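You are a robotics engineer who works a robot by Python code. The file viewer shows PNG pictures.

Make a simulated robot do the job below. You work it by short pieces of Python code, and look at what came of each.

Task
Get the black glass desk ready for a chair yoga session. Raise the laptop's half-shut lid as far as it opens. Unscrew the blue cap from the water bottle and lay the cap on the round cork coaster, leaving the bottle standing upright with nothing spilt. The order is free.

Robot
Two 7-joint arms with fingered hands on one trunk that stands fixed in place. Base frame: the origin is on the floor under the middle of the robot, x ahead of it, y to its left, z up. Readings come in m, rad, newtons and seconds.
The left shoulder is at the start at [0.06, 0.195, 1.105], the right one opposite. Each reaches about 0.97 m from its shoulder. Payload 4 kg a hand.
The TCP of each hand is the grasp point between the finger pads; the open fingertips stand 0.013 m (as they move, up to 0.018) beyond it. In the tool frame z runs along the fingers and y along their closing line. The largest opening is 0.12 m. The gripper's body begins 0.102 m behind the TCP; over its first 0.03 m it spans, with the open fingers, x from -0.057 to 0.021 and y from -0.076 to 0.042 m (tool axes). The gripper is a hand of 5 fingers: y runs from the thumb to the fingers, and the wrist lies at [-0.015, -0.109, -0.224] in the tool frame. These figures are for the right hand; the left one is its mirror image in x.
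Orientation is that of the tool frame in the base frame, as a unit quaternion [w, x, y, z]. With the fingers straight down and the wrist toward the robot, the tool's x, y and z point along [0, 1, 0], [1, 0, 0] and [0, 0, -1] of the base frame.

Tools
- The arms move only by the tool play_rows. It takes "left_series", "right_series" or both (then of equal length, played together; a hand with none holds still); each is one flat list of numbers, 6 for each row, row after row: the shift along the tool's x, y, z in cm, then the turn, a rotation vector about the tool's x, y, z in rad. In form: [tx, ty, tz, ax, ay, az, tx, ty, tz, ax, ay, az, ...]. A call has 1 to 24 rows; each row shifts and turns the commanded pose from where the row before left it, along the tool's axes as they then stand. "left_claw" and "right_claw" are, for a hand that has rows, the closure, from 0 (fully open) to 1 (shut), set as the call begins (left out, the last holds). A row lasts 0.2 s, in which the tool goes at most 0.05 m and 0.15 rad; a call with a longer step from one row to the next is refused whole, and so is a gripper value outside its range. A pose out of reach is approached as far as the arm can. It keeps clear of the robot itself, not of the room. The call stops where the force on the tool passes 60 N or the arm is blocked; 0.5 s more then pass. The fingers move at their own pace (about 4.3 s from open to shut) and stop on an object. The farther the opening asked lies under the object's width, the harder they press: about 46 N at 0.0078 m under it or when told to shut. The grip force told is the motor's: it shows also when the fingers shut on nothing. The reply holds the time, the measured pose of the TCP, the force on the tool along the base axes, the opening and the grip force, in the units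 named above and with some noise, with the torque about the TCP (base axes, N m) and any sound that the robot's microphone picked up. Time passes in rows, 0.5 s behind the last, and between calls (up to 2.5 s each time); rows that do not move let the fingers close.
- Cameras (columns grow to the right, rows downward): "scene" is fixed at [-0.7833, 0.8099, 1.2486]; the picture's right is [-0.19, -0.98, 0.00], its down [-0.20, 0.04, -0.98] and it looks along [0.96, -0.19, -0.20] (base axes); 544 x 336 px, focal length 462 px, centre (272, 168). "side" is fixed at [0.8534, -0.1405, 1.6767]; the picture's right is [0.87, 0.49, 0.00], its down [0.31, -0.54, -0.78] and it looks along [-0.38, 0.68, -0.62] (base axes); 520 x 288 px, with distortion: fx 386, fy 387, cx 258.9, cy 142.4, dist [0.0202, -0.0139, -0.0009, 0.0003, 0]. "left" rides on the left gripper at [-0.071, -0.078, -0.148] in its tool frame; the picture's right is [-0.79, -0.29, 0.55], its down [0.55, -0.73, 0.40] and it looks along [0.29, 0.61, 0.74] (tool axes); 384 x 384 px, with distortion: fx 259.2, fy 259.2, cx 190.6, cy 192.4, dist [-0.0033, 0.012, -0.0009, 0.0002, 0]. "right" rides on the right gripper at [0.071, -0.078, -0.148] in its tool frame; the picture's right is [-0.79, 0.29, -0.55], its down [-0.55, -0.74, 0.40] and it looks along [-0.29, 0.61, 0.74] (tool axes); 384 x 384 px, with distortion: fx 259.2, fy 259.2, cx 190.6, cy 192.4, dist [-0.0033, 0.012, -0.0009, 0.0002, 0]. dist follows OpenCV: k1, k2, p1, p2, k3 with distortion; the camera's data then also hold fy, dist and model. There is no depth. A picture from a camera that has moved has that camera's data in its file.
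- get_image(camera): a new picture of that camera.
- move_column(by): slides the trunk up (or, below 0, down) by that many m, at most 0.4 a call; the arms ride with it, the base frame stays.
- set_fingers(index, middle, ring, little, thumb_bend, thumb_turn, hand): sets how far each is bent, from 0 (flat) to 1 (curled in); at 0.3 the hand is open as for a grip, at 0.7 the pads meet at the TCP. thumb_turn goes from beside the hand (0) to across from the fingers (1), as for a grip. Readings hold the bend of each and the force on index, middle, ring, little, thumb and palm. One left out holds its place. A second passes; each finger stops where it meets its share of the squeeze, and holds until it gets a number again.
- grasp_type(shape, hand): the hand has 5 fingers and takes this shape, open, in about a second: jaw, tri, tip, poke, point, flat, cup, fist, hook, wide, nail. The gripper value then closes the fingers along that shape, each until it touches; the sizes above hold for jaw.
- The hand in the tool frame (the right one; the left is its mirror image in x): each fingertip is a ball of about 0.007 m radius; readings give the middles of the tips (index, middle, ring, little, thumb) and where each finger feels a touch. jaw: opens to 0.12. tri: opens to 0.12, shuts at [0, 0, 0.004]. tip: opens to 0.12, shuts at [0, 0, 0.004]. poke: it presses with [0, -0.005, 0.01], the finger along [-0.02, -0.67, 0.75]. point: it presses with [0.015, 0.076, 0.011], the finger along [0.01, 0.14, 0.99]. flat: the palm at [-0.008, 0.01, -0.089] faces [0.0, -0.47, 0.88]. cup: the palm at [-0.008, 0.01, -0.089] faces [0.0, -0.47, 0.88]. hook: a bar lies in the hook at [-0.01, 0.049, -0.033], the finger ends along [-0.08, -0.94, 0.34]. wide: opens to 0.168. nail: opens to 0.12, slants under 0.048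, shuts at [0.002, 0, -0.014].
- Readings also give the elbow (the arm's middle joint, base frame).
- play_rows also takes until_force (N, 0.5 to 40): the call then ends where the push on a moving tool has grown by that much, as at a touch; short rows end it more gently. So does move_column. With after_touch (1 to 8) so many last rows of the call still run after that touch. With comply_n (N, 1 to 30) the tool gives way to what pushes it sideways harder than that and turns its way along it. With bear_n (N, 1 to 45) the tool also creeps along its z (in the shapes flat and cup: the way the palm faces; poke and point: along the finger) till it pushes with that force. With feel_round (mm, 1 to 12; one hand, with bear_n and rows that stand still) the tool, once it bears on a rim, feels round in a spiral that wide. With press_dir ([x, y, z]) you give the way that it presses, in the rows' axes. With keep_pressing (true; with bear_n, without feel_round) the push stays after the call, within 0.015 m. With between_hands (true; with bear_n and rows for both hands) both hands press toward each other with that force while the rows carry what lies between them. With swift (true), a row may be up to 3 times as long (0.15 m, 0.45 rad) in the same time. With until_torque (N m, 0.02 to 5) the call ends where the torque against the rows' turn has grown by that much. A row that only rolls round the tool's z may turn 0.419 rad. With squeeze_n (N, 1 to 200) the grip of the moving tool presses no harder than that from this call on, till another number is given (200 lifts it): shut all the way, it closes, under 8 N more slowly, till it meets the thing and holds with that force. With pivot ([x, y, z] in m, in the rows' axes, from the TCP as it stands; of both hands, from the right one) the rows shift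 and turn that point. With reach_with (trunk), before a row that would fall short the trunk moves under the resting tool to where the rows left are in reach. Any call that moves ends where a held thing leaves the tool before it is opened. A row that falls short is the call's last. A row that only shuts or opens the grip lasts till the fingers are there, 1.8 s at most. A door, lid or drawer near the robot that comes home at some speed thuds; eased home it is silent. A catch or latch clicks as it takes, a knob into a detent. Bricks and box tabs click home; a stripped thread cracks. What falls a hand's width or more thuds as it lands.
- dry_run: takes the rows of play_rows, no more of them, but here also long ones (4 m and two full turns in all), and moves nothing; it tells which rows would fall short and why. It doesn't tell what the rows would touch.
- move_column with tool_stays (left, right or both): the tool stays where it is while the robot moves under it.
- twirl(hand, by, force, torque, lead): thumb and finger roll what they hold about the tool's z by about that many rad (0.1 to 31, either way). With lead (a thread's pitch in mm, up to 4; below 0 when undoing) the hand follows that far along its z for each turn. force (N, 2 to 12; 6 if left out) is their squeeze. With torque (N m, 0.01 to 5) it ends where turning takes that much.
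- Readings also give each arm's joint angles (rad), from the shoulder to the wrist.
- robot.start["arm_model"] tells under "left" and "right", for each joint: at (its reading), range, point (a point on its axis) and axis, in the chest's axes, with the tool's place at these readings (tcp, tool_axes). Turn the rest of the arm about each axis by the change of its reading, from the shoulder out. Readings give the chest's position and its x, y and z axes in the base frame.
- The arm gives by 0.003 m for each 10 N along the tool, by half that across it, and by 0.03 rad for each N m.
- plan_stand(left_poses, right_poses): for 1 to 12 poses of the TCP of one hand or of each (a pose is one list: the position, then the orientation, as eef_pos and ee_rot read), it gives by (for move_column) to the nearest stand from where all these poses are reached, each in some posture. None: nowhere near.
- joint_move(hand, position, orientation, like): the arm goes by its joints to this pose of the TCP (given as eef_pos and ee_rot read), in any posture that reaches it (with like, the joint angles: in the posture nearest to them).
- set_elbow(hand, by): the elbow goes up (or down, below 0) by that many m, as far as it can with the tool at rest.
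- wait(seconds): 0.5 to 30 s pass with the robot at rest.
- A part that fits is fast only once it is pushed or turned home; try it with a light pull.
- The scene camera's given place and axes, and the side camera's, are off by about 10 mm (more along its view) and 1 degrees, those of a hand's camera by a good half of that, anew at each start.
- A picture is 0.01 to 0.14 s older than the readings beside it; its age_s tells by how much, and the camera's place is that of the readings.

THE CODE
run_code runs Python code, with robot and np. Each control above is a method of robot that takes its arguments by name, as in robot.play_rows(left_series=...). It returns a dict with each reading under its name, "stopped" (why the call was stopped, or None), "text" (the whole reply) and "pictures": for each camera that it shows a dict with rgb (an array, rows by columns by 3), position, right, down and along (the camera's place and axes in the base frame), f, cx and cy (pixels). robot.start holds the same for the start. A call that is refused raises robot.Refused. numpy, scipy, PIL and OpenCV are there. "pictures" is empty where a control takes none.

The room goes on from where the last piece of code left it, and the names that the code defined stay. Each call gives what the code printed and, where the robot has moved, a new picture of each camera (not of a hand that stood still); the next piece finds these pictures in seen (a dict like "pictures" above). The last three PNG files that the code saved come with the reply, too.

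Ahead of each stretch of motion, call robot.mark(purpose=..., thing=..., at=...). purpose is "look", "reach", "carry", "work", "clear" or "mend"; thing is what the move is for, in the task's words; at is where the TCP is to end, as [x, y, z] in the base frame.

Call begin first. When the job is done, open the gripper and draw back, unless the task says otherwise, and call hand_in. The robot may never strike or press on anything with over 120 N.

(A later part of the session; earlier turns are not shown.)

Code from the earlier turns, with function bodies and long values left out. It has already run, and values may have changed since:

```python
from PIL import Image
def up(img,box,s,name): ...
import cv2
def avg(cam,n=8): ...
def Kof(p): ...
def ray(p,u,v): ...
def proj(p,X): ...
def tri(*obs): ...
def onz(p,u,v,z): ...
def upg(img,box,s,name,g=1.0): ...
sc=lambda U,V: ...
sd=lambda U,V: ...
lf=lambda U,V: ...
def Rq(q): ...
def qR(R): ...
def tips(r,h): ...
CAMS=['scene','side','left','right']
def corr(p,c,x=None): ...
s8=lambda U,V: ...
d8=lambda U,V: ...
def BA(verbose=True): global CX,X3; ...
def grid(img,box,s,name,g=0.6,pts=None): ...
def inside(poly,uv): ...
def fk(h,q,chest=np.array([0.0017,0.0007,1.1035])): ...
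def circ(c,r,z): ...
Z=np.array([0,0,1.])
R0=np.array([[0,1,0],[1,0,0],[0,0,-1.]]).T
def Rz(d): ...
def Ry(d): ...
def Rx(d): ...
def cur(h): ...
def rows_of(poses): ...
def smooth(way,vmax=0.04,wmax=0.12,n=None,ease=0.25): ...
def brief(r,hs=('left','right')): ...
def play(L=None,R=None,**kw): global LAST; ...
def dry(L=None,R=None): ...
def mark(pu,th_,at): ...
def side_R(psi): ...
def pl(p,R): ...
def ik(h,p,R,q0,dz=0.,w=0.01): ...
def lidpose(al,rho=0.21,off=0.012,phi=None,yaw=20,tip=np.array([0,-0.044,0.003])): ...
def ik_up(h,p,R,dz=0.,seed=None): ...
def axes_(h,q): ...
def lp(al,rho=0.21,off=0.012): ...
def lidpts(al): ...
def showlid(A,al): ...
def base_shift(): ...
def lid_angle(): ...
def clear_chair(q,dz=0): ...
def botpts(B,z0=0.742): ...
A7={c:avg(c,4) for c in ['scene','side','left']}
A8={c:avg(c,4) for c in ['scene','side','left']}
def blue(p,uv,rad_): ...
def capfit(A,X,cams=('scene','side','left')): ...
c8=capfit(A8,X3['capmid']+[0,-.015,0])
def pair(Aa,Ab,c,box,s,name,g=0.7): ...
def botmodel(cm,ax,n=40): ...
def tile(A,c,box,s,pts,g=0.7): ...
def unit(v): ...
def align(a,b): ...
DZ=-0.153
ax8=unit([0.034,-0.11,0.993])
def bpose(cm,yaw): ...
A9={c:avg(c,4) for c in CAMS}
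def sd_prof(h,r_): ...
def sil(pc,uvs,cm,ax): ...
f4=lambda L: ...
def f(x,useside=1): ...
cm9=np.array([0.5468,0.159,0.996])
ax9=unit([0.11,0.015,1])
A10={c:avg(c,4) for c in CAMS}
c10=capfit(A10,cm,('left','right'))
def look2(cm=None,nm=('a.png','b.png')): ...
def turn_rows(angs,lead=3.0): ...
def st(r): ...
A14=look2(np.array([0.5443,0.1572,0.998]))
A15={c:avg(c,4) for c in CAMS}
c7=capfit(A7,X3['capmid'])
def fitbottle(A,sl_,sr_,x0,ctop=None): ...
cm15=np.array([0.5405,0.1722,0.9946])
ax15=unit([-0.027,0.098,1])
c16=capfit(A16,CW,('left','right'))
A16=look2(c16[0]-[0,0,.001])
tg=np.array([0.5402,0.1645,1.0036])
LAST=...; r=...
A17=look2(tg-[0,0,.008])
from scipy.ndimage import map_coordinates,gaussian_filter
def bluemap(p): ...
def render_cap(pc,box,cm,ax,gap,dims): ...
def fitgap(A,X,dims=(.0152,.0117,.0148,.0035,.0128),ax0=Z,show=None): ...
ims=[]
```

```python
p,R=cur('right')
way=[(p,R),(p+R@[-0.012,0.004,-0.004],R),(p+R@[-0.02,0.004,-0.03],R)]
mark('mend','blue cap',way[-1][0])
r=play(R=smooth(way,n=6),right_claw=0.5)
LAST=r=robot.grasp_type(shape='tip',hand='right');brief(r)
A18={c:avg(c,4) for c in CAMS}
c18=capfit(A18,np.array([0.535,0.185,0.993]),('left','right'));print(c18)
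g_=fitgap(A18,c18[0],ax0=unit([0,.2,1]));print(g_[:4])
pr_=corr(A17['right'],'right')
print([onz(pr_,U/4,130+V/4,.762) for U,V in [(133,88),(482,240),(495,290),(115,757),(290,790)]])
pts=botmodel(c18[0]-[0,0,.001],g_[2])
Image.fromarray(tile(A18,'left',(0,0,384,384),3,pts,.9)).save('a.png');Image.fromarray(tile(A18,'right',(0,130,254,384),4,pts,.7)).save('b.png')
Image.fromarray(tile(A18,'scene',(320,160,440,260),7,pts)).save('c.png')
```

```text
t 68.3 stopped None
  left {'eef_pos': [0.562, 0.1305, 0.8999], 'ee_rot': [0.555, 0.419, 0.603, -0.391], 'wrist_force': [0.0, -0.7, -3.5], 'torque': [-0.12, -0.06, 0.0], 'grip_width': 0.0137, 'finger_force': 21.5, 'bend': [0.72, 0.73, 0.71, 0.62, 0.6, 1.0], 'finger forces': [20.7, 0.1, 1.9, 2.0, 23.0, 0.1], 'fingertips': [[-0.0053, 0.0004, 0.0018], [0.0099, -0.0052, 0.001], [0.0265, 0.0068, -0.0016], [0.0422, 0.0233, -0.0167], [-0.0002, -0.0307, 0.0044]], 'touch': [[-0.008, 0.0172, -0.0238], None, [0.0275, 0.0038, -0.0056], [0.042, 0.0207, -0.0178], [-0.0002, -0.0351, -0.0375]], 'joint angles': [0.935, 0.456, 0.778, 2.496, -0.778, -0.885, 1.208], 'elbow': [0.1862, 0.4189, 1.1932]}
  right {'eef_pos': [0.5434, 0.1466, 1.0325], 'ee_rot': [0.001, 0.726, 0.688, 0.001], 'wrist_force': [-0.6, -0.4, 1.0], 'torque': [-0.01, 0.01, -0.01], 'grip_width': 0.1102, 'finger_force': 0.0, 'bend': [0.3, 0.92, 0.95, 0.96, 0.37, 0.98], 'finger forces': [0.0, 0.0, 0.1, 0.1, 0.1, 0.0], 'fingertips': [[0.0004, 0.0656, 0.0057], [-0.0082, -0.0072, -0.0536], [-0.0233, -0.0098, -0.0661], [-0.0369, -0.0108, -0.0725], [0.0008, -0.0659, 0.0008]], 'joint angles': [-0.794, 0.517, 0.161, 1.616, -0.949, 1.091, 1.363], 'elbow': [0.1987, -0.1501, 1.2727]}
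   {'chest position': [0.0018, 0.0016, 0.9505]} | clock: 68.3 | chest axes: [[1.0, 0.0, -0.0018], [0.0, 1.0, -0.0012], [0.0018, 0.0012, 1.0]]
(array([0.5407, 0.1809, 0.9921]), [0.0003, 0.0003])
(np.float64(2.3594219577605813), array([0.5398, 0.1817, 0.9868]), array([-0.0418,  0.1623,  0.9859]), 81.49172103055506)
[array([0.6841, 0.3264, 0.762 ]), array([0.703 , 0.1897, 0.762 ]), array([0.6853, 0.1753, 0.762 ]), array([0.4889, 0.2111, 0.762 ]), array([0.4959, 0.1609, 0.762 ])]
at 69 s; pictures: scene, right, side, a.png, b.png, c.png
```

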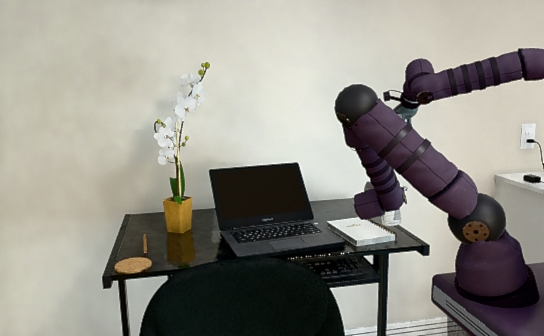

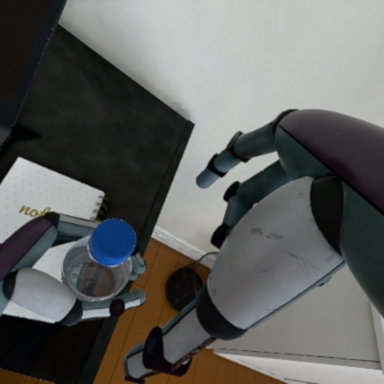

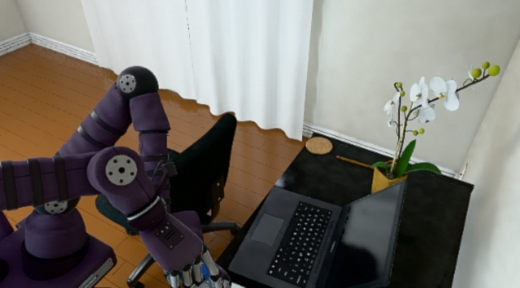

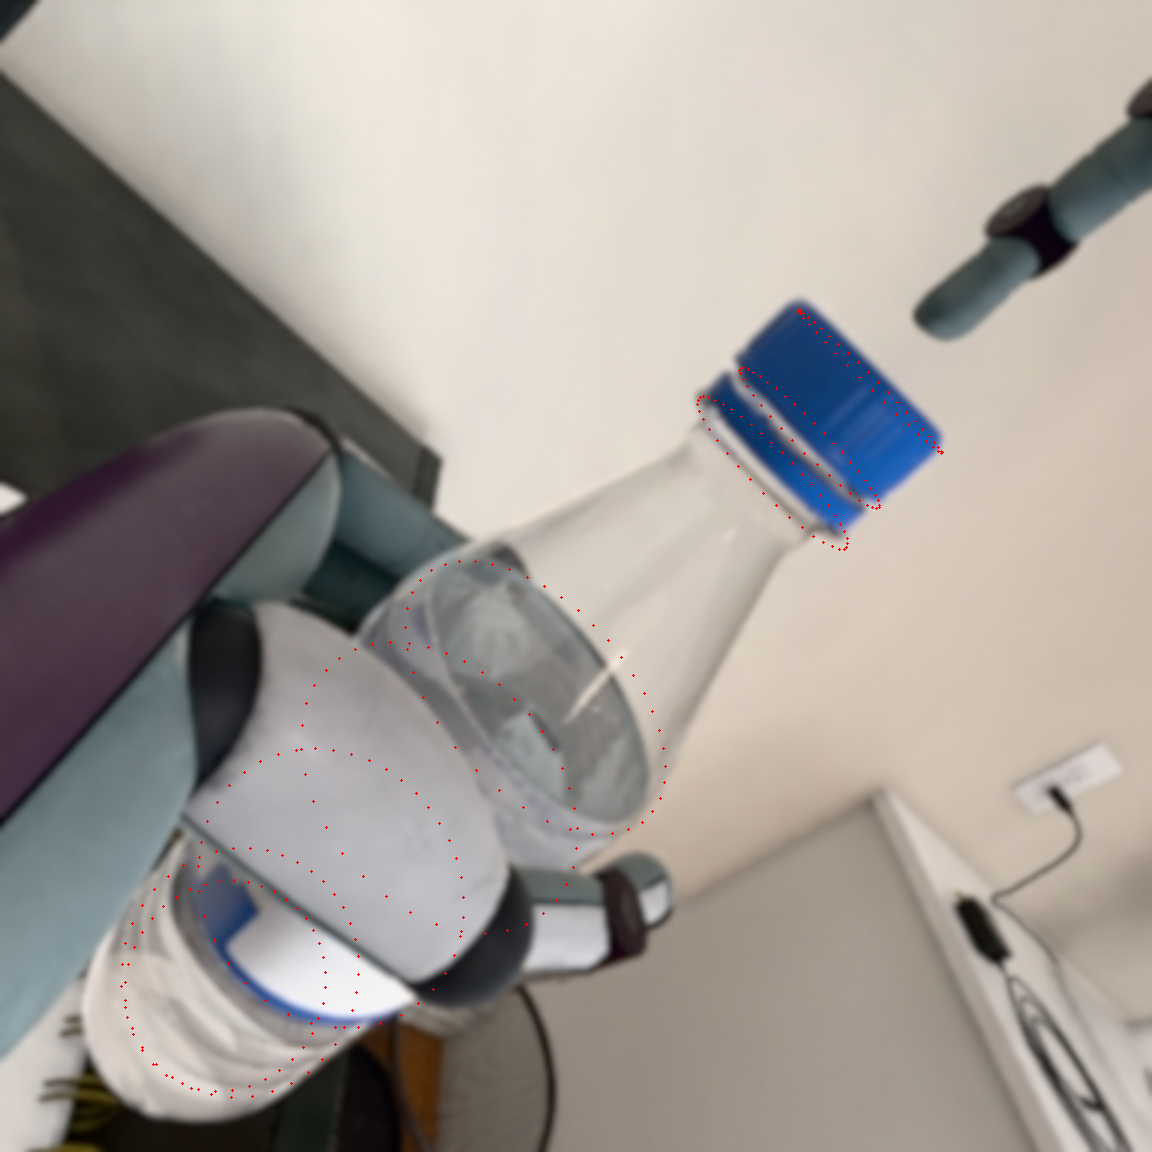

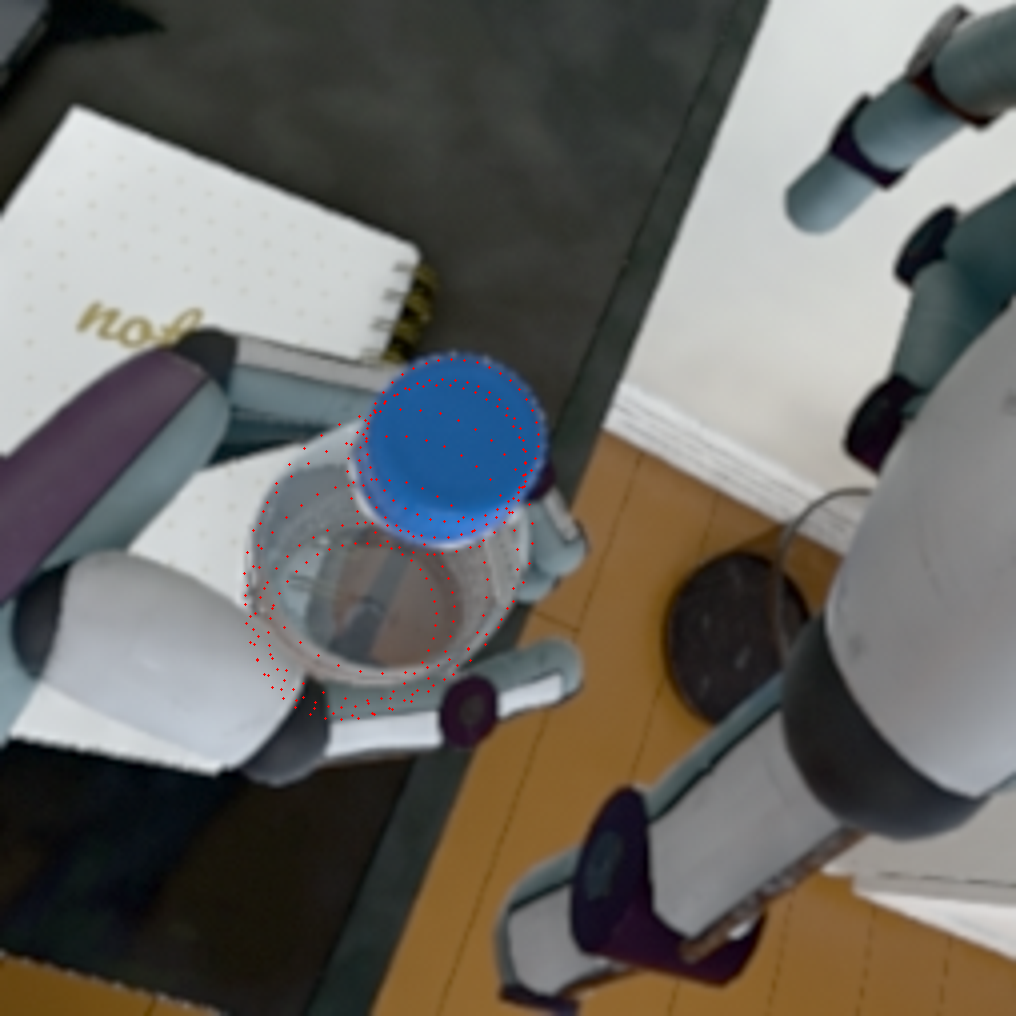

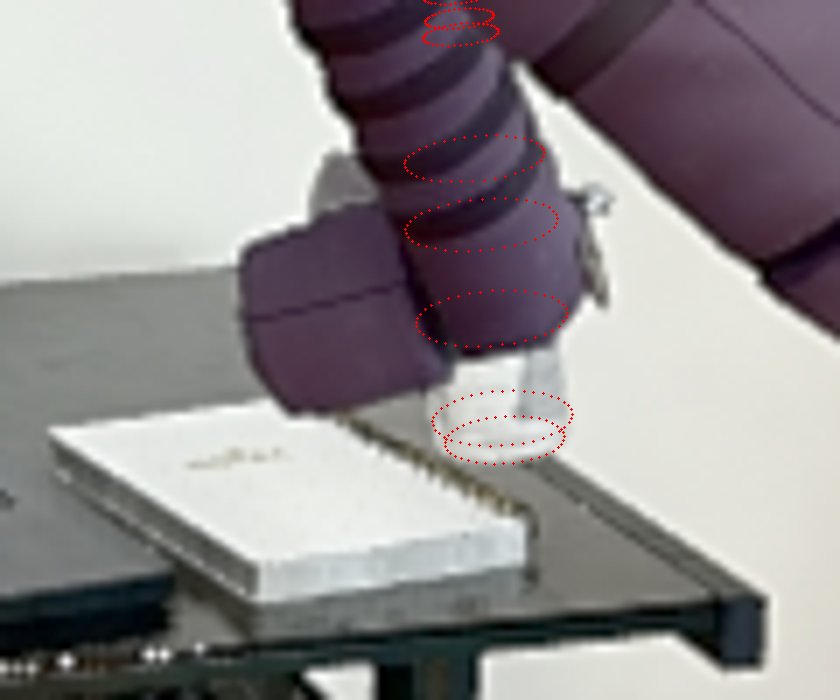

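```python
sl18=np.array([(800,298),(855,348),(905,400),(943,440),(765,328),(912,480),(655,467),(560,510),(755,605),(690,715),(385,605),(590,860),(360,1040),(305,1080),(255,1108),(195,1122),(130,1103),(95,1055),(83,1005)])/3
cm18,ax18=fitbottle(A18,sl18,None,c18[0],np.array([457,437])/4+[0,130])
p,R=cur('left');CT=R.T@(cm18-p);AT=R.T@ax18;print(CT,AT)
CW=np.array([0.565,0.225,0.762+0.2093])
Rn=Rz(-3)@align(ax18,Z)@R
plf=smooth([(p,R),(CW+[0,0,.012]-Rn@CT,Rn)],n=10)
q=np.array(LAST['left_joint angles'])
for p_,R_ in plf[::3]+[plf[-1]]:
    q,e,pt=ik('left',p_,R_,q,DZ);print(q.round(2),round(e,4),pt[3].round(2),pt[5].round(2),clear_chair(q,DZ),p_+R_@[-.077,-.087,-.166])
ptL=pt
def rgrip(c,g_,tau=65,back=0.):
    Rr=Rz(g_)@Rx(tau)@R0;return np.array(c)-Rr@np.array([0,0,0.003+back]),Rr
cg=CW+[0,0,0.003]
pr=smooth([cur('right'),rgrip(cg+[0,0,.012],-25,back=0.05)]);print(len(pr))
q=np.array(LAST['right_joint angles'])
for p_,R_ in pr[::4]+[rgrip(cg,g_) for g_ in range(-25,100,20)]:
    q,e,pt=ik('right',p_,R_,q,DZ);print(q.round(2),round(e,4),pt[3].round(2),pt[5].round(2),(p_+R_@[.077,-.087,-.166]).round(2))
print(dry(L=plf,R=pr))
```

```text
[ 0.5402  0.1815  0.9927 -0.0112  0.139 ] [ 1.5  0.2  0.2  0.2  1.   0.2 -2.1 -1.5 -2.  -3.8  0.7  0.7  4.2  1.6 -0.8 -1.6  0.2 -0.7  0.7 -0.8 -0.4]
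[-0.0882 -0.0035 -0.0625] [-0.9772  0.0304 -0.2103]
[ 0.94  0.46  0.77  2.49 -0.79 -0.88  1.21] 0.0 [0.19 0.42 1.19] [0.38 0.3  0.9 ] [0.18  0.844 0.184] [0.4261 0.2506 0.9902]
[ 0.96  0.46  0.76  2.46 -0.86 -0.85  1.24] 0.0 [0.19 0.42 1.19] [0.39 0.32 0.91] [0.174 0.848 0.178] [0.4329 0.2625 0.9906]
[ 0.99  0.46  0.73  2.41 -0.98 -0.8   1.3 ] 0.0 [0.18 0.43 1.19] [0.4  0.34 0.91] [0.17  0.856 0.169] [0.4442 0.2819 0.9912]
[ 1.02  0.46  0.71  2.36 -1.09 -0.76  1.35] 0.0 [0.18 0.43 1.19] [0.41 0.36 0.91] [0.168 0.863 0.164] [0.4539 0.2984 0.9916]
[ 1.02  0.46  0.71  2.36 -1.1  -0.75  1.35] 0.0 [0.18 0.43 1.19] [0.41 0.37 0.91] [0.168 0.863 0.164] [0.4547 0.2996 0.9916]
15
[-0.79  0.53  0.16  1.6  -0.95  1.1   1.36] 0.0 [ 0.2  -0.15  1.27] [0.43 0.14 1.26] [0.46 0.23 1.2 ]
[-0.79  0.43  0.12  1.79 -1.01  0.85  1.64] 0.0 [ 0.18 -0.18  1.28] [0.42 0.1  1.24] [0.46 0.2  1.2 ]
[-0.69  0.31  0.07  2.11 -1.62  0.49  2.52] 0.0 [ 0.17 -0.22  1.29] [0.39 0.05 1.18] [0.44 0.15 1.19]
[ 0.34  0.88  1.23  2.27 -2.4   1.12  2.98] 0.0 [ 0.33 -0.33  1.13] [0.36 0.04 1.1 ] [0.42 0.12 1.16]
[ 0.25  1.14  1.17  2.16 -2.6   1.25  2.98] 0.0 [ 0.39 -0.29  1.06] [0.38 0.08 1.06] [0.44 0.15 1.12]
[ 0.42  1.14  1.21  2.1  -2.59  0.76  2.73] 0.0 [ 0.37 -0.34  1.04] [0.44 0.02 1.06] [0.47 0.11 1.12]
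[ 0.38  0.98  1.03  1.93 -2.44  0.13  2.57] 0.0 [ 0.35 -0.33  1.09] [ 0.51 -0.01  1.06] [0.51 0.09 1.12]
[ 0.18  0.95  0.72  1.58 -2.59 -0.5   2.68] 0.0 [ 0.36 -0.28  1.11] [ 0.6  -0.01  1.06] [0.56 0.08 1.12]
[-0.02  1.12  0.56  1.1  -2.69 -1.06  2.71] 0.0 [ 0.39 -0.21  1.08] [0.68 0.01 1.06] [0.61 0.08 1.12]
[-0.45  1.47 -0.7   0.39 -1.6  -1.84  2.63] 0.0103 [ 0.39 -0.07  1.  ] [0.73 0.06 1.06] [0.66 0.11 1.12]
[-0.48  1.48 -0.67  0.39 -1.67 -1.99  2.5 ] 0.064 [ 0.39 -0.06  1.  ] [0.72 0.08 1.05] [0.69 0.15 1.12]
every row is in reach
left fingertips at the last pose, as now bent (base frame): [[0.584, 0.183, 0.889], [0.579, 0.186, 0.875], [0.589, 0.196, 0.859], [0.599, 0.217, 0.848], [0.555, 0.173, 0.883]]
right fingertips at the last pose, as now bent (base frame): [[0.608, 0.156, 1.007], [0.515, 0.134, 1.025], [0.506, 0.121, 1.015], [0.5, 0.111, 1.006], [0.484, 0.209, 1.009]]
at 71 s; pictures: scene, side
```

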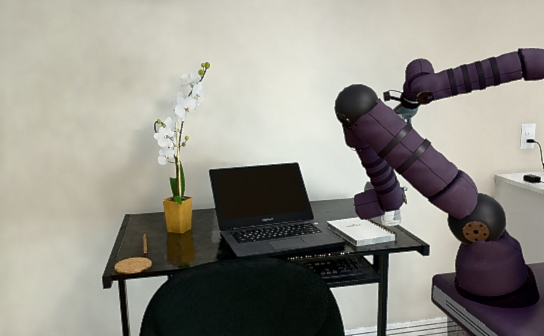

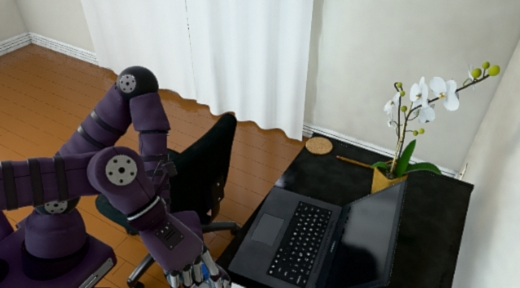

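```python
mark('mend','water bottle',CW-Rn@CT)
r=play(L=plf)
p,R=cur('left')
r=play(L=[(p-Z*0.002*i,R) for i in range(13)],until_force=9);brief(r,['left'])
A19={c:avg(c,4) for c in CAMS}
p,R=cur('left');cm=p+R@CT;print(cm,R@AT)
c19=capfit(A19,cm,('left','side'));print(c19)
g_=fitgap(A19,cm);print(g_[:4])
pts=botmodel(cm,Z)
Image.fromarray(tile(A19,'left',(0,0,384,384),3,pts,.9)).save('a.png');Image.fromarray(tile(A19,'side',(170,220,290,288),8,pts,.7)).save('b.png')
Image.fromarray(tile(A19,'scene',(320,150,440,260),7,pts)).save('c.png')
```

```text
t 75.8 stopped stopped in row 10 (left hand): the force on the tool changed by as much as was asked; the commanded pose now lies on the row's line, as far along as the tool got
  left {'eef_pos': [0.5832, 0.1868, 0.8738], 'ee_rot': [0.51, 0.47, 0.623, -0.363], 'wrist_force': [0.5, 1.0, -2.1], 'torque': [-0.1, -0.05, 0.0], 'grip_width': 0.0142, 'finger_force': 22.0, 'bend': [0.72, 0.73, 0.71, 0.62, 0.6, 1.0], 'finger forces': [20.1, 0.2, 2.1, 3.1, 23.4, 0.0], 'fingertips': [[-0.0055, 0.0002, 0.0032], [0.0101, -0.0043, 0.0009], [0.0267, 0.0075, -0.0027], [0.0422, 0.0233, -0.0167], [-0.0004, -0.0314, 0.0039]], 'touch': [[-0.0088, 0.0172, -0.0236], None, [0.0273, 0.0035, -0.0062], [0.0422, 0.021, -0.0174], [0.0001, -0.0354, -0.038]], 'joint angles': [1.035, 0.49, 0.728, 2.36, -1.079, -0.74, 1.306], 'elbow': [0.1808, 0.4386, 1.1772]}
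   {"left joints allow a turn about the tool's z of": [5.585, -0.698], 'chest position': [0.0017, 0.0017, 0.9509], 'stopped in row 10 (left hand)': "the force on the tool changed by as much as was asked; the commanded pose now lies on the row's line, as far along as the tool got"} | clock: 75.8 | stopped in row 10 (left hand): the force on the tool changed by as much as was asked; the commanded pose now lies on the row's line, as far along as the tool got
[0.5649 0.2249 0.9733] [ 0.0052 -0.0055  1.    ]
(array([0.5637, 0.2252, 0.9726]), [0.0007, 0.0007])
(np.float64(2.4074418542898552), array([0.5632, 0.2254, 0.9672]), array([-0.0287,  0.0197,  0.9994]), 53.39860424539316)
at 76 s; pictures: scene, left, side, a.png, b.png, c.png
```

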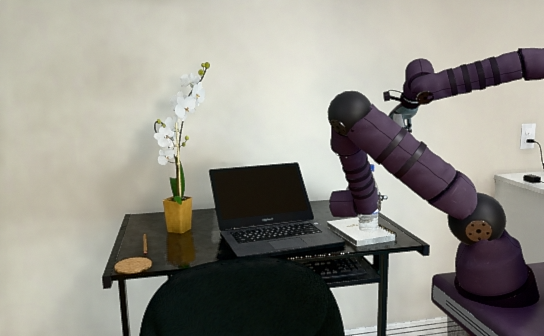

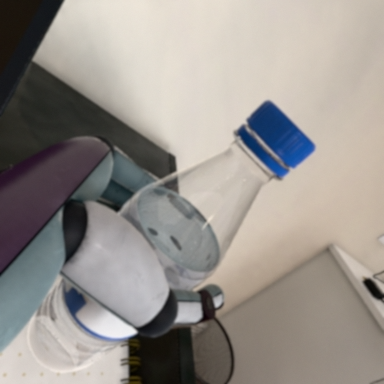

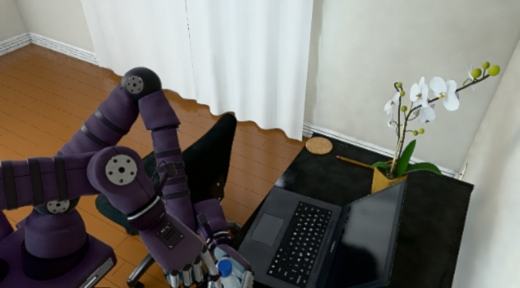

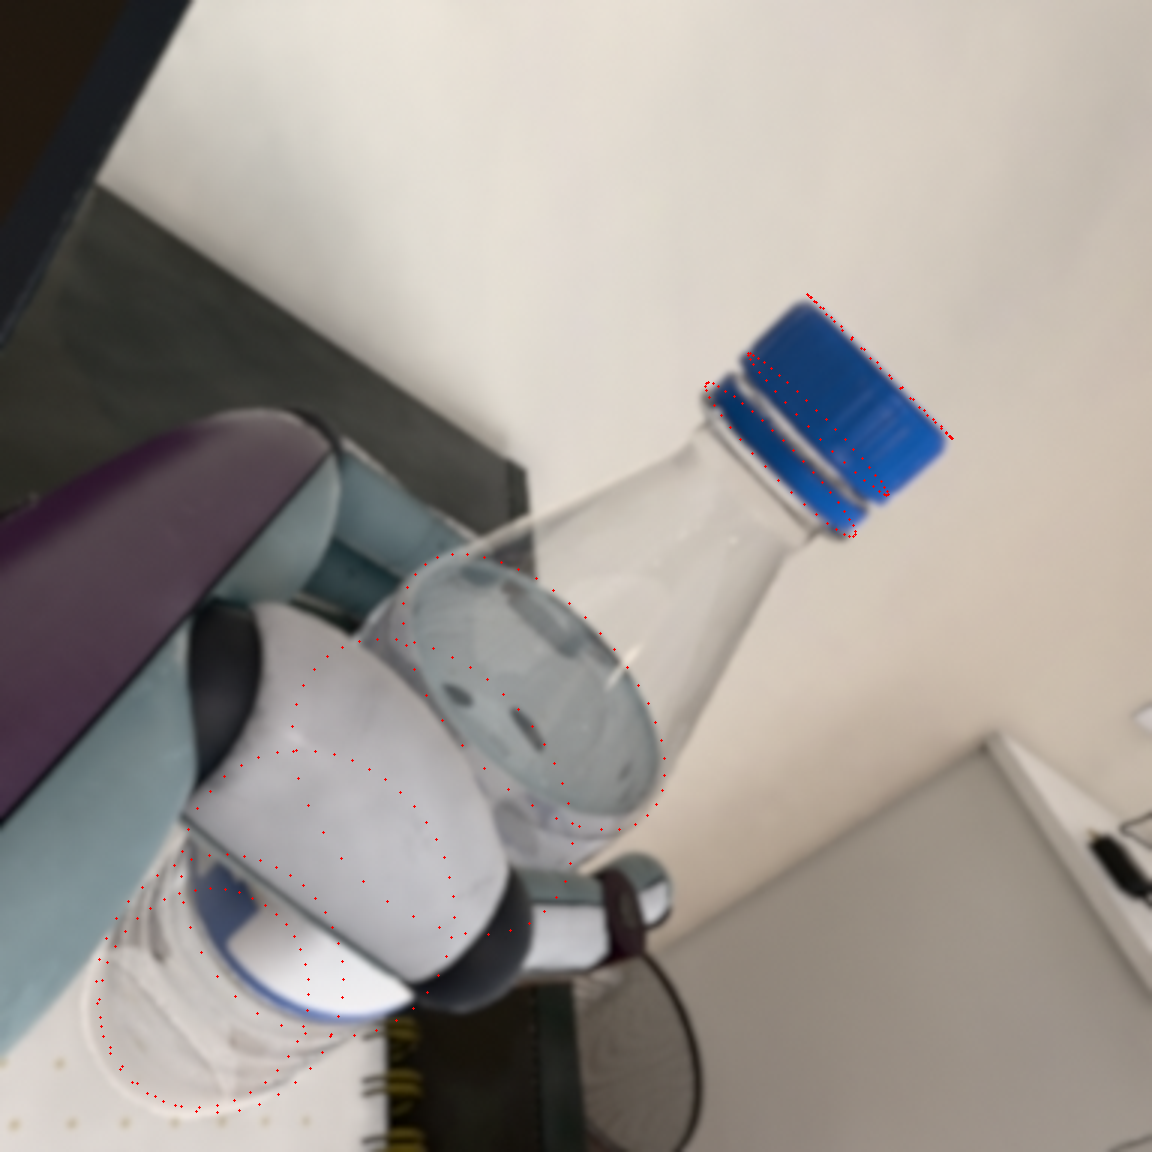

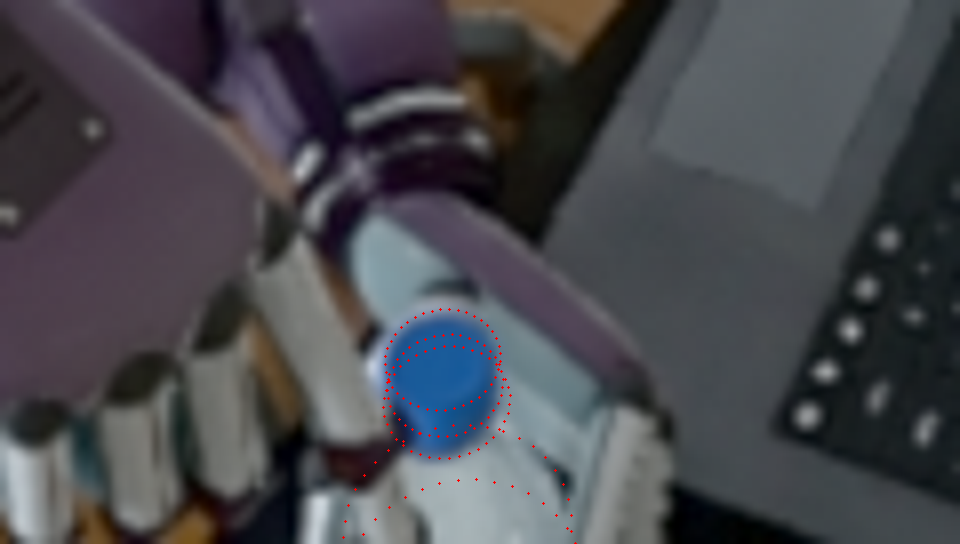

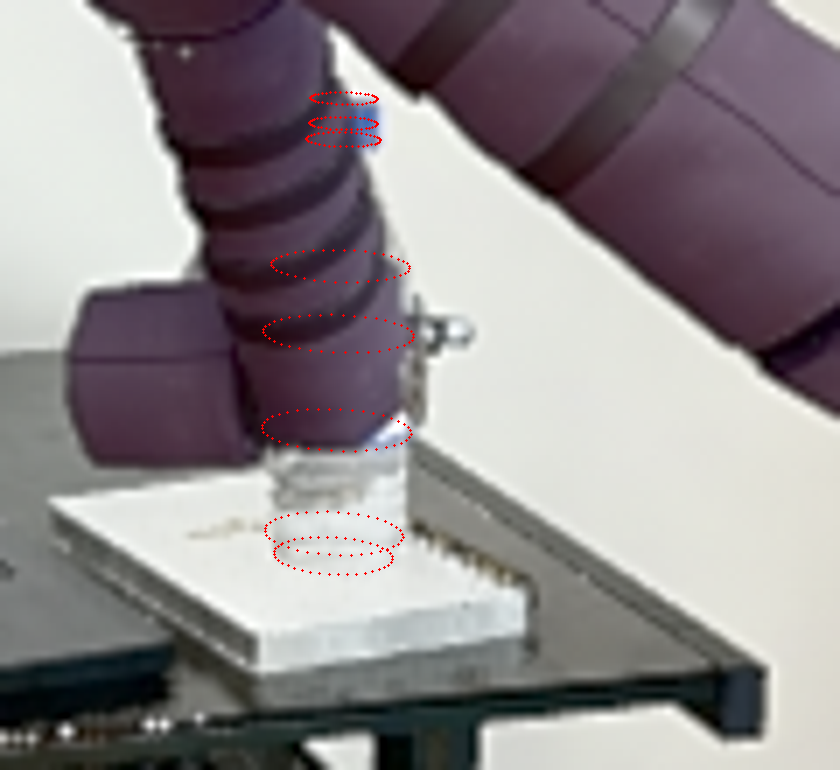

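```python
p,R=cur('left')
r=play(L=[(p-Z*0.001*min(i,3),R) for i in range(6)],left_claw=1.0,squeeze_n=30);brief(r,['left'])
A19={c:avg(c,4) for c in CAMS};c19=capfit(A19,cm,('left','side'));print(c19,fitgap(A19,cm)[:4])
cg=c19[0]+[0,0,0.003]
q0=np.array(LAST['right_joint angles'])
HR=np.array([[0,.066,.005],[0,-.066,0],[-.008,.02,-.035],[-.04,.02,-.045],[-.055,0,-.08],[-.04,-.02,-.12],[.077,-.087,-.166]])
for g0,bk in ((-22,0.06),):
    pre=rgrip(cg+[0,0,.02],g0,back=bk)
    qp,e,pt=ik_up('right',*pre,dz=DZ,seed=np.array([-0.9,0.5,0,2.1,0.6,-1.3,-0.5]));print(pre[0],qp,e)
    for s in np.linspace(0,1,9):
        p_,R_,pt=fk('right',q0+s*(qp-q0),np.array([0.0017,0.0007,1.1035+DZ]));hp=p_+HR@R_.T;print(round(s,2),p_,hp[:2].round(3).tolist(),hp[-1],np.linalg.norm(hp-cg,axis=1).min().round(3))
    q=qp
    for p_,R_ in [rgrip(cg,g_) for g_ in range(g0,80,15)]:
        q,e,pt=ik('right',p_,R_,q,DZ);print(q.round(2),round(e,4),pt[3].round(2),pt[5].round(2))
```

```text
t 79.5 stopped None
  left {'eef_pos': [0.5836, 0.1844, 0.873], 'ee_rot': [0.51, 0.47, 0.622, -0.363], 'wrist_force': [-1.0, -0.5, 7.6], 'mean force': [0.18, -0.34, 6.25], 'torque': [0.09, 0.04, 0.02], 'grip_width': 0.0131, 'finger_force': 29.5, 'bend': [0.72, 0.73, 0.71, 0.62, 0.6, 1.0], 'finger forces': [23.7, 1.2, 2.7, 4.1, 30.8, 0.0], 'fingertips': [[-0.0061, -0.0006, 0.0022], [0.0105, -0.0052, 0.0009], [0.0286, 0.0063, -0.0021], [0.0427, 0.0234, -0.0167], [-0.0004, -0.0283, 0.0032]], 'touch': [[-0.009, 0.0175, -0.0243], [0.0136, 0.0167, -0.0188], [0.0282, 0.0034, -0.0055], [0.0425, 0.0202, -0.0192], [0.0, -0.0341, -0.0351]], 'joint angles': [1.031, 0.494, 0.726, 2.358, -1.077, -0.738, 1.302], 'elbow': [0.18, 0.4379, 1.1826]}
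   {"left joints allow a turn about the tool's z of": [5.585, -0.698], 'chest position': [0.0016, 0.0005, 0.9527]} | clock: 79.5 | chest axes: [[1.0, 0.0, -0.0012], [0.0, 1.0, -0.0012], [0.0012, 0.0012, 1.0]]
(array([0.5631, 0.2251, 0.9712]), [0.0012, 0.0012]) (np.float64(2.356222095854142), array([0.5635, 0.2242, 0.9657]), array([-0.0276,  0.0176,  0.9995]), 56.232854236214585)
[0.5418 0.1722 1.0209] [-0.7758  0.3191  0.      1.9989  1.0679 -0.4292  0.1312] 4.569359924005804e-12
0.0 [0.5413 0.1443 1.0335] [[0.607, 0.141, 1.029], [0.475, 0.148, 1.033]] [0.4579 0.2252 1.1995] 0.11
0.12 [0.5069 0.1761 1.0049] [[0.571, 0.183, 0.991], [0.442, 0.17, 1.014]] [0.4414 0.2171 1.1922] 0.046
0.25 [0.478  0.2077 0.9944] [[0.54, 0.224, 0.977], [0.415, 0.193, 1.008]] [0.4288 0.2052 1.1909] 0.024
0.38 [0.4606 0.235  0.9984] [[0.521, 0.257, 0.982], [0.399, 0.215, 1.011]] [0.4206 0.1895 1.1918] 0.054
0.5 [0.458  0.2533 1.0114] [[0.519, 0.277, 1.0], [0.396, 0.233, 1.02]] [0.4163 0.171  1.1918] 0.073
0.62 [0.47   0.2584 1.0263] [[0.533, 0.277, 1.02], [0.406, 0.244, 1.03]] [0.4144 0.1514 1.1891] 0.075
0.75 [0.493  0.247  1.0363] [[0.559, 0.256, 1.034], [0.427, 0.243, 1.037]] [0.4142 0.1318 1.1831] 0.067
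0.88 [0.52   0.2178 1.0355] [[0.586, 0.213, 1.034], [0.455, 0.227, 1.035]] [0.4151 0.1132 1.1737] 0.065
1.0 [0.5418 0.1722 1.0209] [[0.605, 0.152, 1.019], [0.481, 0.197, 1.021]] [0.4169 0.0955 1.1608] 0.095
[-0.76  0.52  0.06  1.91  0.94 -0.53  0.28] 0.0 [ 0.21 -0.16  1.27] [0.38 0.07 1.06]
[-0.46  0.51  0.3   1.92  0.53 -0.33  0.42] 0.0 [ 0.24 -0.2   1.26] [0.43 0.03 1.06]
[-0.05  0.62  0.69  1.84  0.28 -0.09  0.34] 0.0 [ 0.29 -0.25  1.22] [0.49 0.   1.06]
[0.11 0.78 0.88 1.65 0.18 0.24 0.18] 0.0 [ 0.33 -0.28  1.17] [ 0.55 -0.01  1.06]
[0.11 0.95 0.95 1.4  0.09 0.61 0.08] 0.0 [ 0.36 -0.26  1.13] [ 0.61 -0.01  1.06]
[0.02 1.13 1.   1.07 0.   1.   0.01] 0.0 [ 0.39 -0.22  1.08] [0.67 0.01 1.06]
[-0.21  1.36  1.13  0.5  -0.16  1.51 -0.05] 0.0 [ 0.39 -0.12  1.04] [0.72 0.05 1.06]
at 80 s; pictures: scene, side
```

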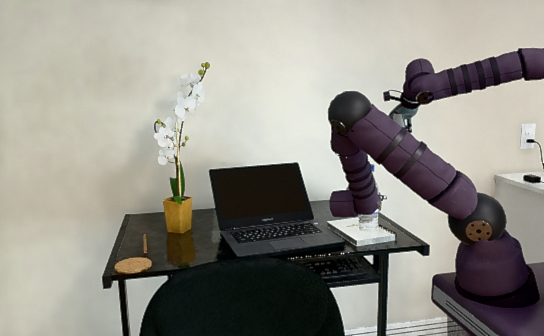

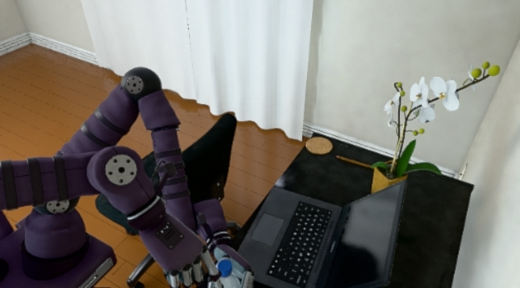

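```python
def simpath(h,path,pr_=True,step=2):
    q=np.array(LAST[h+'_joint angles']);mx=0
    for i,(p_,R_) in enumerate(path):
        q2,e,pt=ik(h,p_,R_,q,DZ);mx=max(mx,abs(q2-q).max()) ;q=q2
        if pr_ and (i%step==0 or i==len(path)-1): print(i,p_.round(3),q.round(2),round(e,4),pt[3].round(2),*( [clear_chair(q,DZ)] if h=='left' else []))
    return q,mx
for mid,end in [((20,38),(-10,62)),((14,45),(-10,65)),((10,35),(12,62)),((5,35),(5,62))]:
    way=[cur('right'),rgrip(cg+[0,-.025,.02],*mid,back=0.045),rgrip(cg+[0,0,.005],*end,back=0.03)]
    pa=smooth(way,wmax=0.11);pa2=pa+[rgrip(cg,g_,end[1]) for g_ in range(end[0],66,6)]
    print(mid,end,len(pa),simpath('right',pa,False),simpath('right',pa2,False))
```

```text
(20, 38) (-10, 62) 20 (array([-0.9916,  0.449 , -0.2928,  1.9897,  0.3482, -0.2559,  0.8102]), np.float64(0.1985035227388782)) (array([ 0.0281,  1.3943,  1.4804,  0.9262, -0.5656,  1.2715,  0.173 ]), np.float64(0.27488194930717574))
(14, 45) (-10, 65) 19 (array([-0.8252,  0.4331, -0.1131,  2.0157,  0.3428, -0.3284,  0.7823]), np.float64(0.1773881295160849)) (array([ 0.0405,  1.439 ,  1.5429,  0.9215, -0.5983,  1.2872,  0.2023]), np.float64(0.2531482125346198))
(10, 35) (12, 62) 15 (array([ 0.0356,  0.5734,  0.7406,  1.9075, -0.4088, -0.03  ,  0.9541]), np.float64(0.11717050768443182)) (array([ 0.0535,  1.3557,  1.4233,  0.9833, -0.5129,  1.2036,  0.179 ]), np.float64(0.23435772857851644))
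(5, 35) (5, 62) 15 (array([-0.4652,  0.4504,  0.1547,  2.0209, -0.5455, -0.2531,  1.3502]), np.float64(0.14848657389693898)) (array([-0.3232,  1.1568, -0.0018,  0.8726, -2.2779, -1.4258,  2.5406]), np.float64(0.42725969109567574))
at 80 s; pictures: none, as the robot has not moved
```

```python
way=[cur('right'),rgrip(cg+[0,-.025,.02],14,45,back=0.045),rgrip(cg+[0,0,.003],-10,65,back=0.025)]
pa=smooth(way,wmax=0.11)
mark('reach','blue cap',cg)
r=play(R=pa,right_claw=0.58);brief(r)
A20={c:avg(c,4) for c in CAMS}
c20=capfit(A20,cg,('left','right'));print(c20)
A20=look2(c20[0]-[0,0,.0005])
```

```text
t 83.9 stopped None
  left {'eef_pos': [0.5821, 0.185, 0.874], 'ee_rot': [0.51, 0.471, 0.621, -0.363], 'wrist_force': [-1.0, -0.6, 7.4], 'torque': [0.09, 0.03, 0.0], 'grip_width': 0.0134, 'finger_force': 30.7, 'bend': [0.72, 0.74, 0.71, 0.62, 0.6, 1.0], 'finger forces': [22.8, 3.5, 2.3, 3.7, 30.7, 0.0], 'fingertips': [[-0.0056, -0.0004, 0.0012], [0.0111, -0.0057, -0.0012], [0.0286, 0.0063, -0.0021], [0.0427, 0.0234, -0.0167], [0.0007, -0.0286, 0.003]], 'touch': [[-0.0085, 0.0181, -0.0235], [0.014, 0.0174, -0.02], [0.028, 0.0039, -0.0062], [0.042, 0.0209, -0.0197], [0.0005, -0.035, -0.0347]], 'joint angles': [1.033, 0.494, 0.726, 2.356, -1.08, -0.74, 1.3], 'elbow': [0.18, 0.4379, 1.1826]}
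  right {'eef_pos': [0.5596, 0.1997, 0.9903], 'ee_rot': [-0.345, 0.646, 0.543, 0.411], 'wrist_force': [0.1, 0.0, -0.4], 'torque': [-0.01, -0.03, -0.03], 'grip_width': 0.0496, 'finger_force': 0.0, 'bend': [0.53, 0.93, 0.95, 0.96, 0.54, 1.0], 'finger forces': [0.0, 0.0, 0.0, 0.0, 0.0, 0.0], 'fingertips': [[0.0007, 0.0322, 0.0052], [-0.0079, -0.0068, -0.0554], [-0.0233, -0.0098, -0.0661], [-0.0369, -0.0108, -0.0725], [-0.0004, -0.0329, 0.0044]], 'joint angles': [-0.846, 0.447, -0.136, 2.021, 0.3, -0.344, 0.834], 'elbow': [0.1856, -0.1691, 1.2841]}
   {"right joints allow a turn about the tool's z of": [2.967, -6.283], 'chest position': [0.0015, 0.0003, 0.9527]} | clock: 83.9 | chest axes: [[1.0, 0.0, -0.0011], [0.0, 1.0, -0.001], [0.0011, 0.001, 1.0]]
(array([0.5647, 0.2226, 0.9702]), [0.0008, 0.0008])
at 84 s; pictures: scene, right, side, a.png
```

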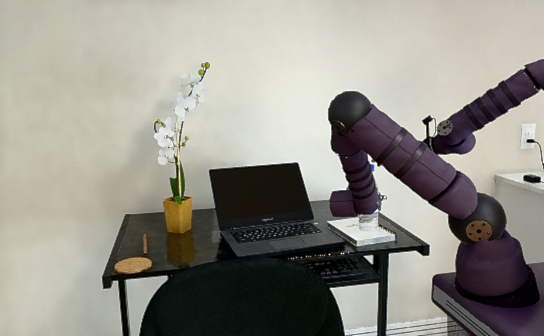

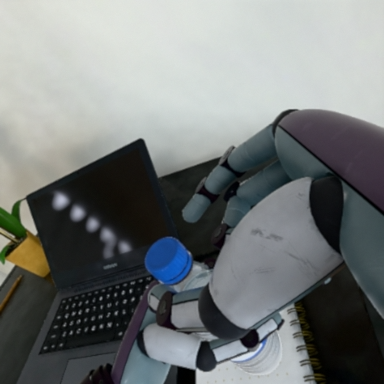

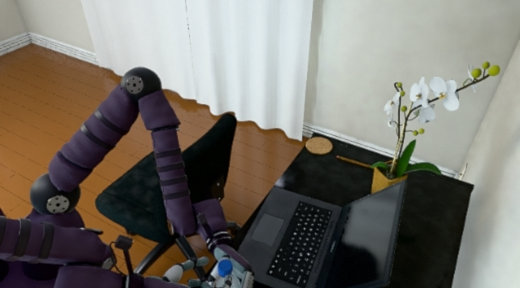

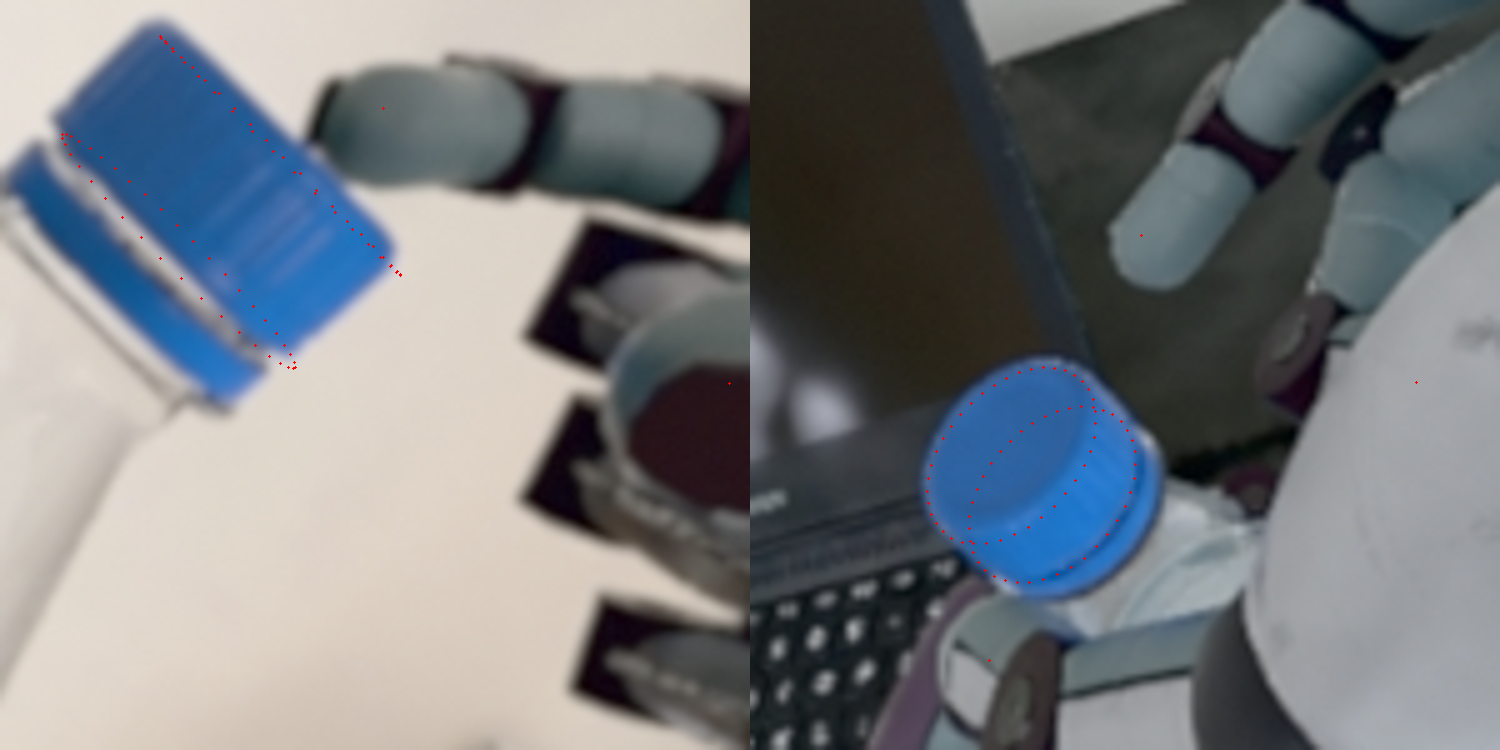

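```python
cg=np.array([0.5647,0.2228,0.9735])
r=play(R=smooth([cur('right'),rgrip(cg,-10,65,back=0.0012)],n=5),right_claw=0.66);brief(r,['right'])
A21=look2(cg-[0,0,.0035]);print(tips(LAST,'right')[[0,4]],capfit(A21,cg,('left','right')))
```

```text
t 85.4 stopped None
  right {'eef_pos': [0.5625, 0.2181, 0.9738], 'ee_rot': [-0.346, 0.646, 0.54, 0.414], 'wrist_force': [-0.2, -0.1, 0.3], 'torque': [-0.02, -0.02, -0.01], 'grip_width': 0.0391, 'finger_force': 0.1, 'bend': [0.56, 0.93, 0.95, 0.96, 0.57, 1.0], 'finger forces': [0.1, 0.0, 0.0, 0.0, 0.0, 0.0], 'fingertips': [[-0.0003, 0.0271, 0.0049], [-0.0088, -0.0074, -0.055], [-0.0235, -0.0099, -0.0651], [-0.0369, -0.0108, -0.0725], [0.0001, -0.0278, 0.0035]], 'joint angles': [-0.855, 0.513, -0.127, 1.99, 0.321, -0.384, 0.836], 'elbow': [0.1989, -0.1491, 1.2757]}
   {"right joints allow a turn about the tool's z of": [2.967, -6.283], 'chest position': [0.0016, 0.0004, 0.9527]} | clock: 85.4 | chest axes: [[1.0, 0.0, -0.0012], [0.0, 1.0, -0.0011], [0.0012, 0.0011, 1.0]]
[[0.5899 0.2176 0.9715]
 [0.5357 0.2262 0.9724]] (array([0.5659, 0.223 , 0.9704]), [0.0021, 0.0021])
at 85 s; pictures: scene, right, side, a.png
```

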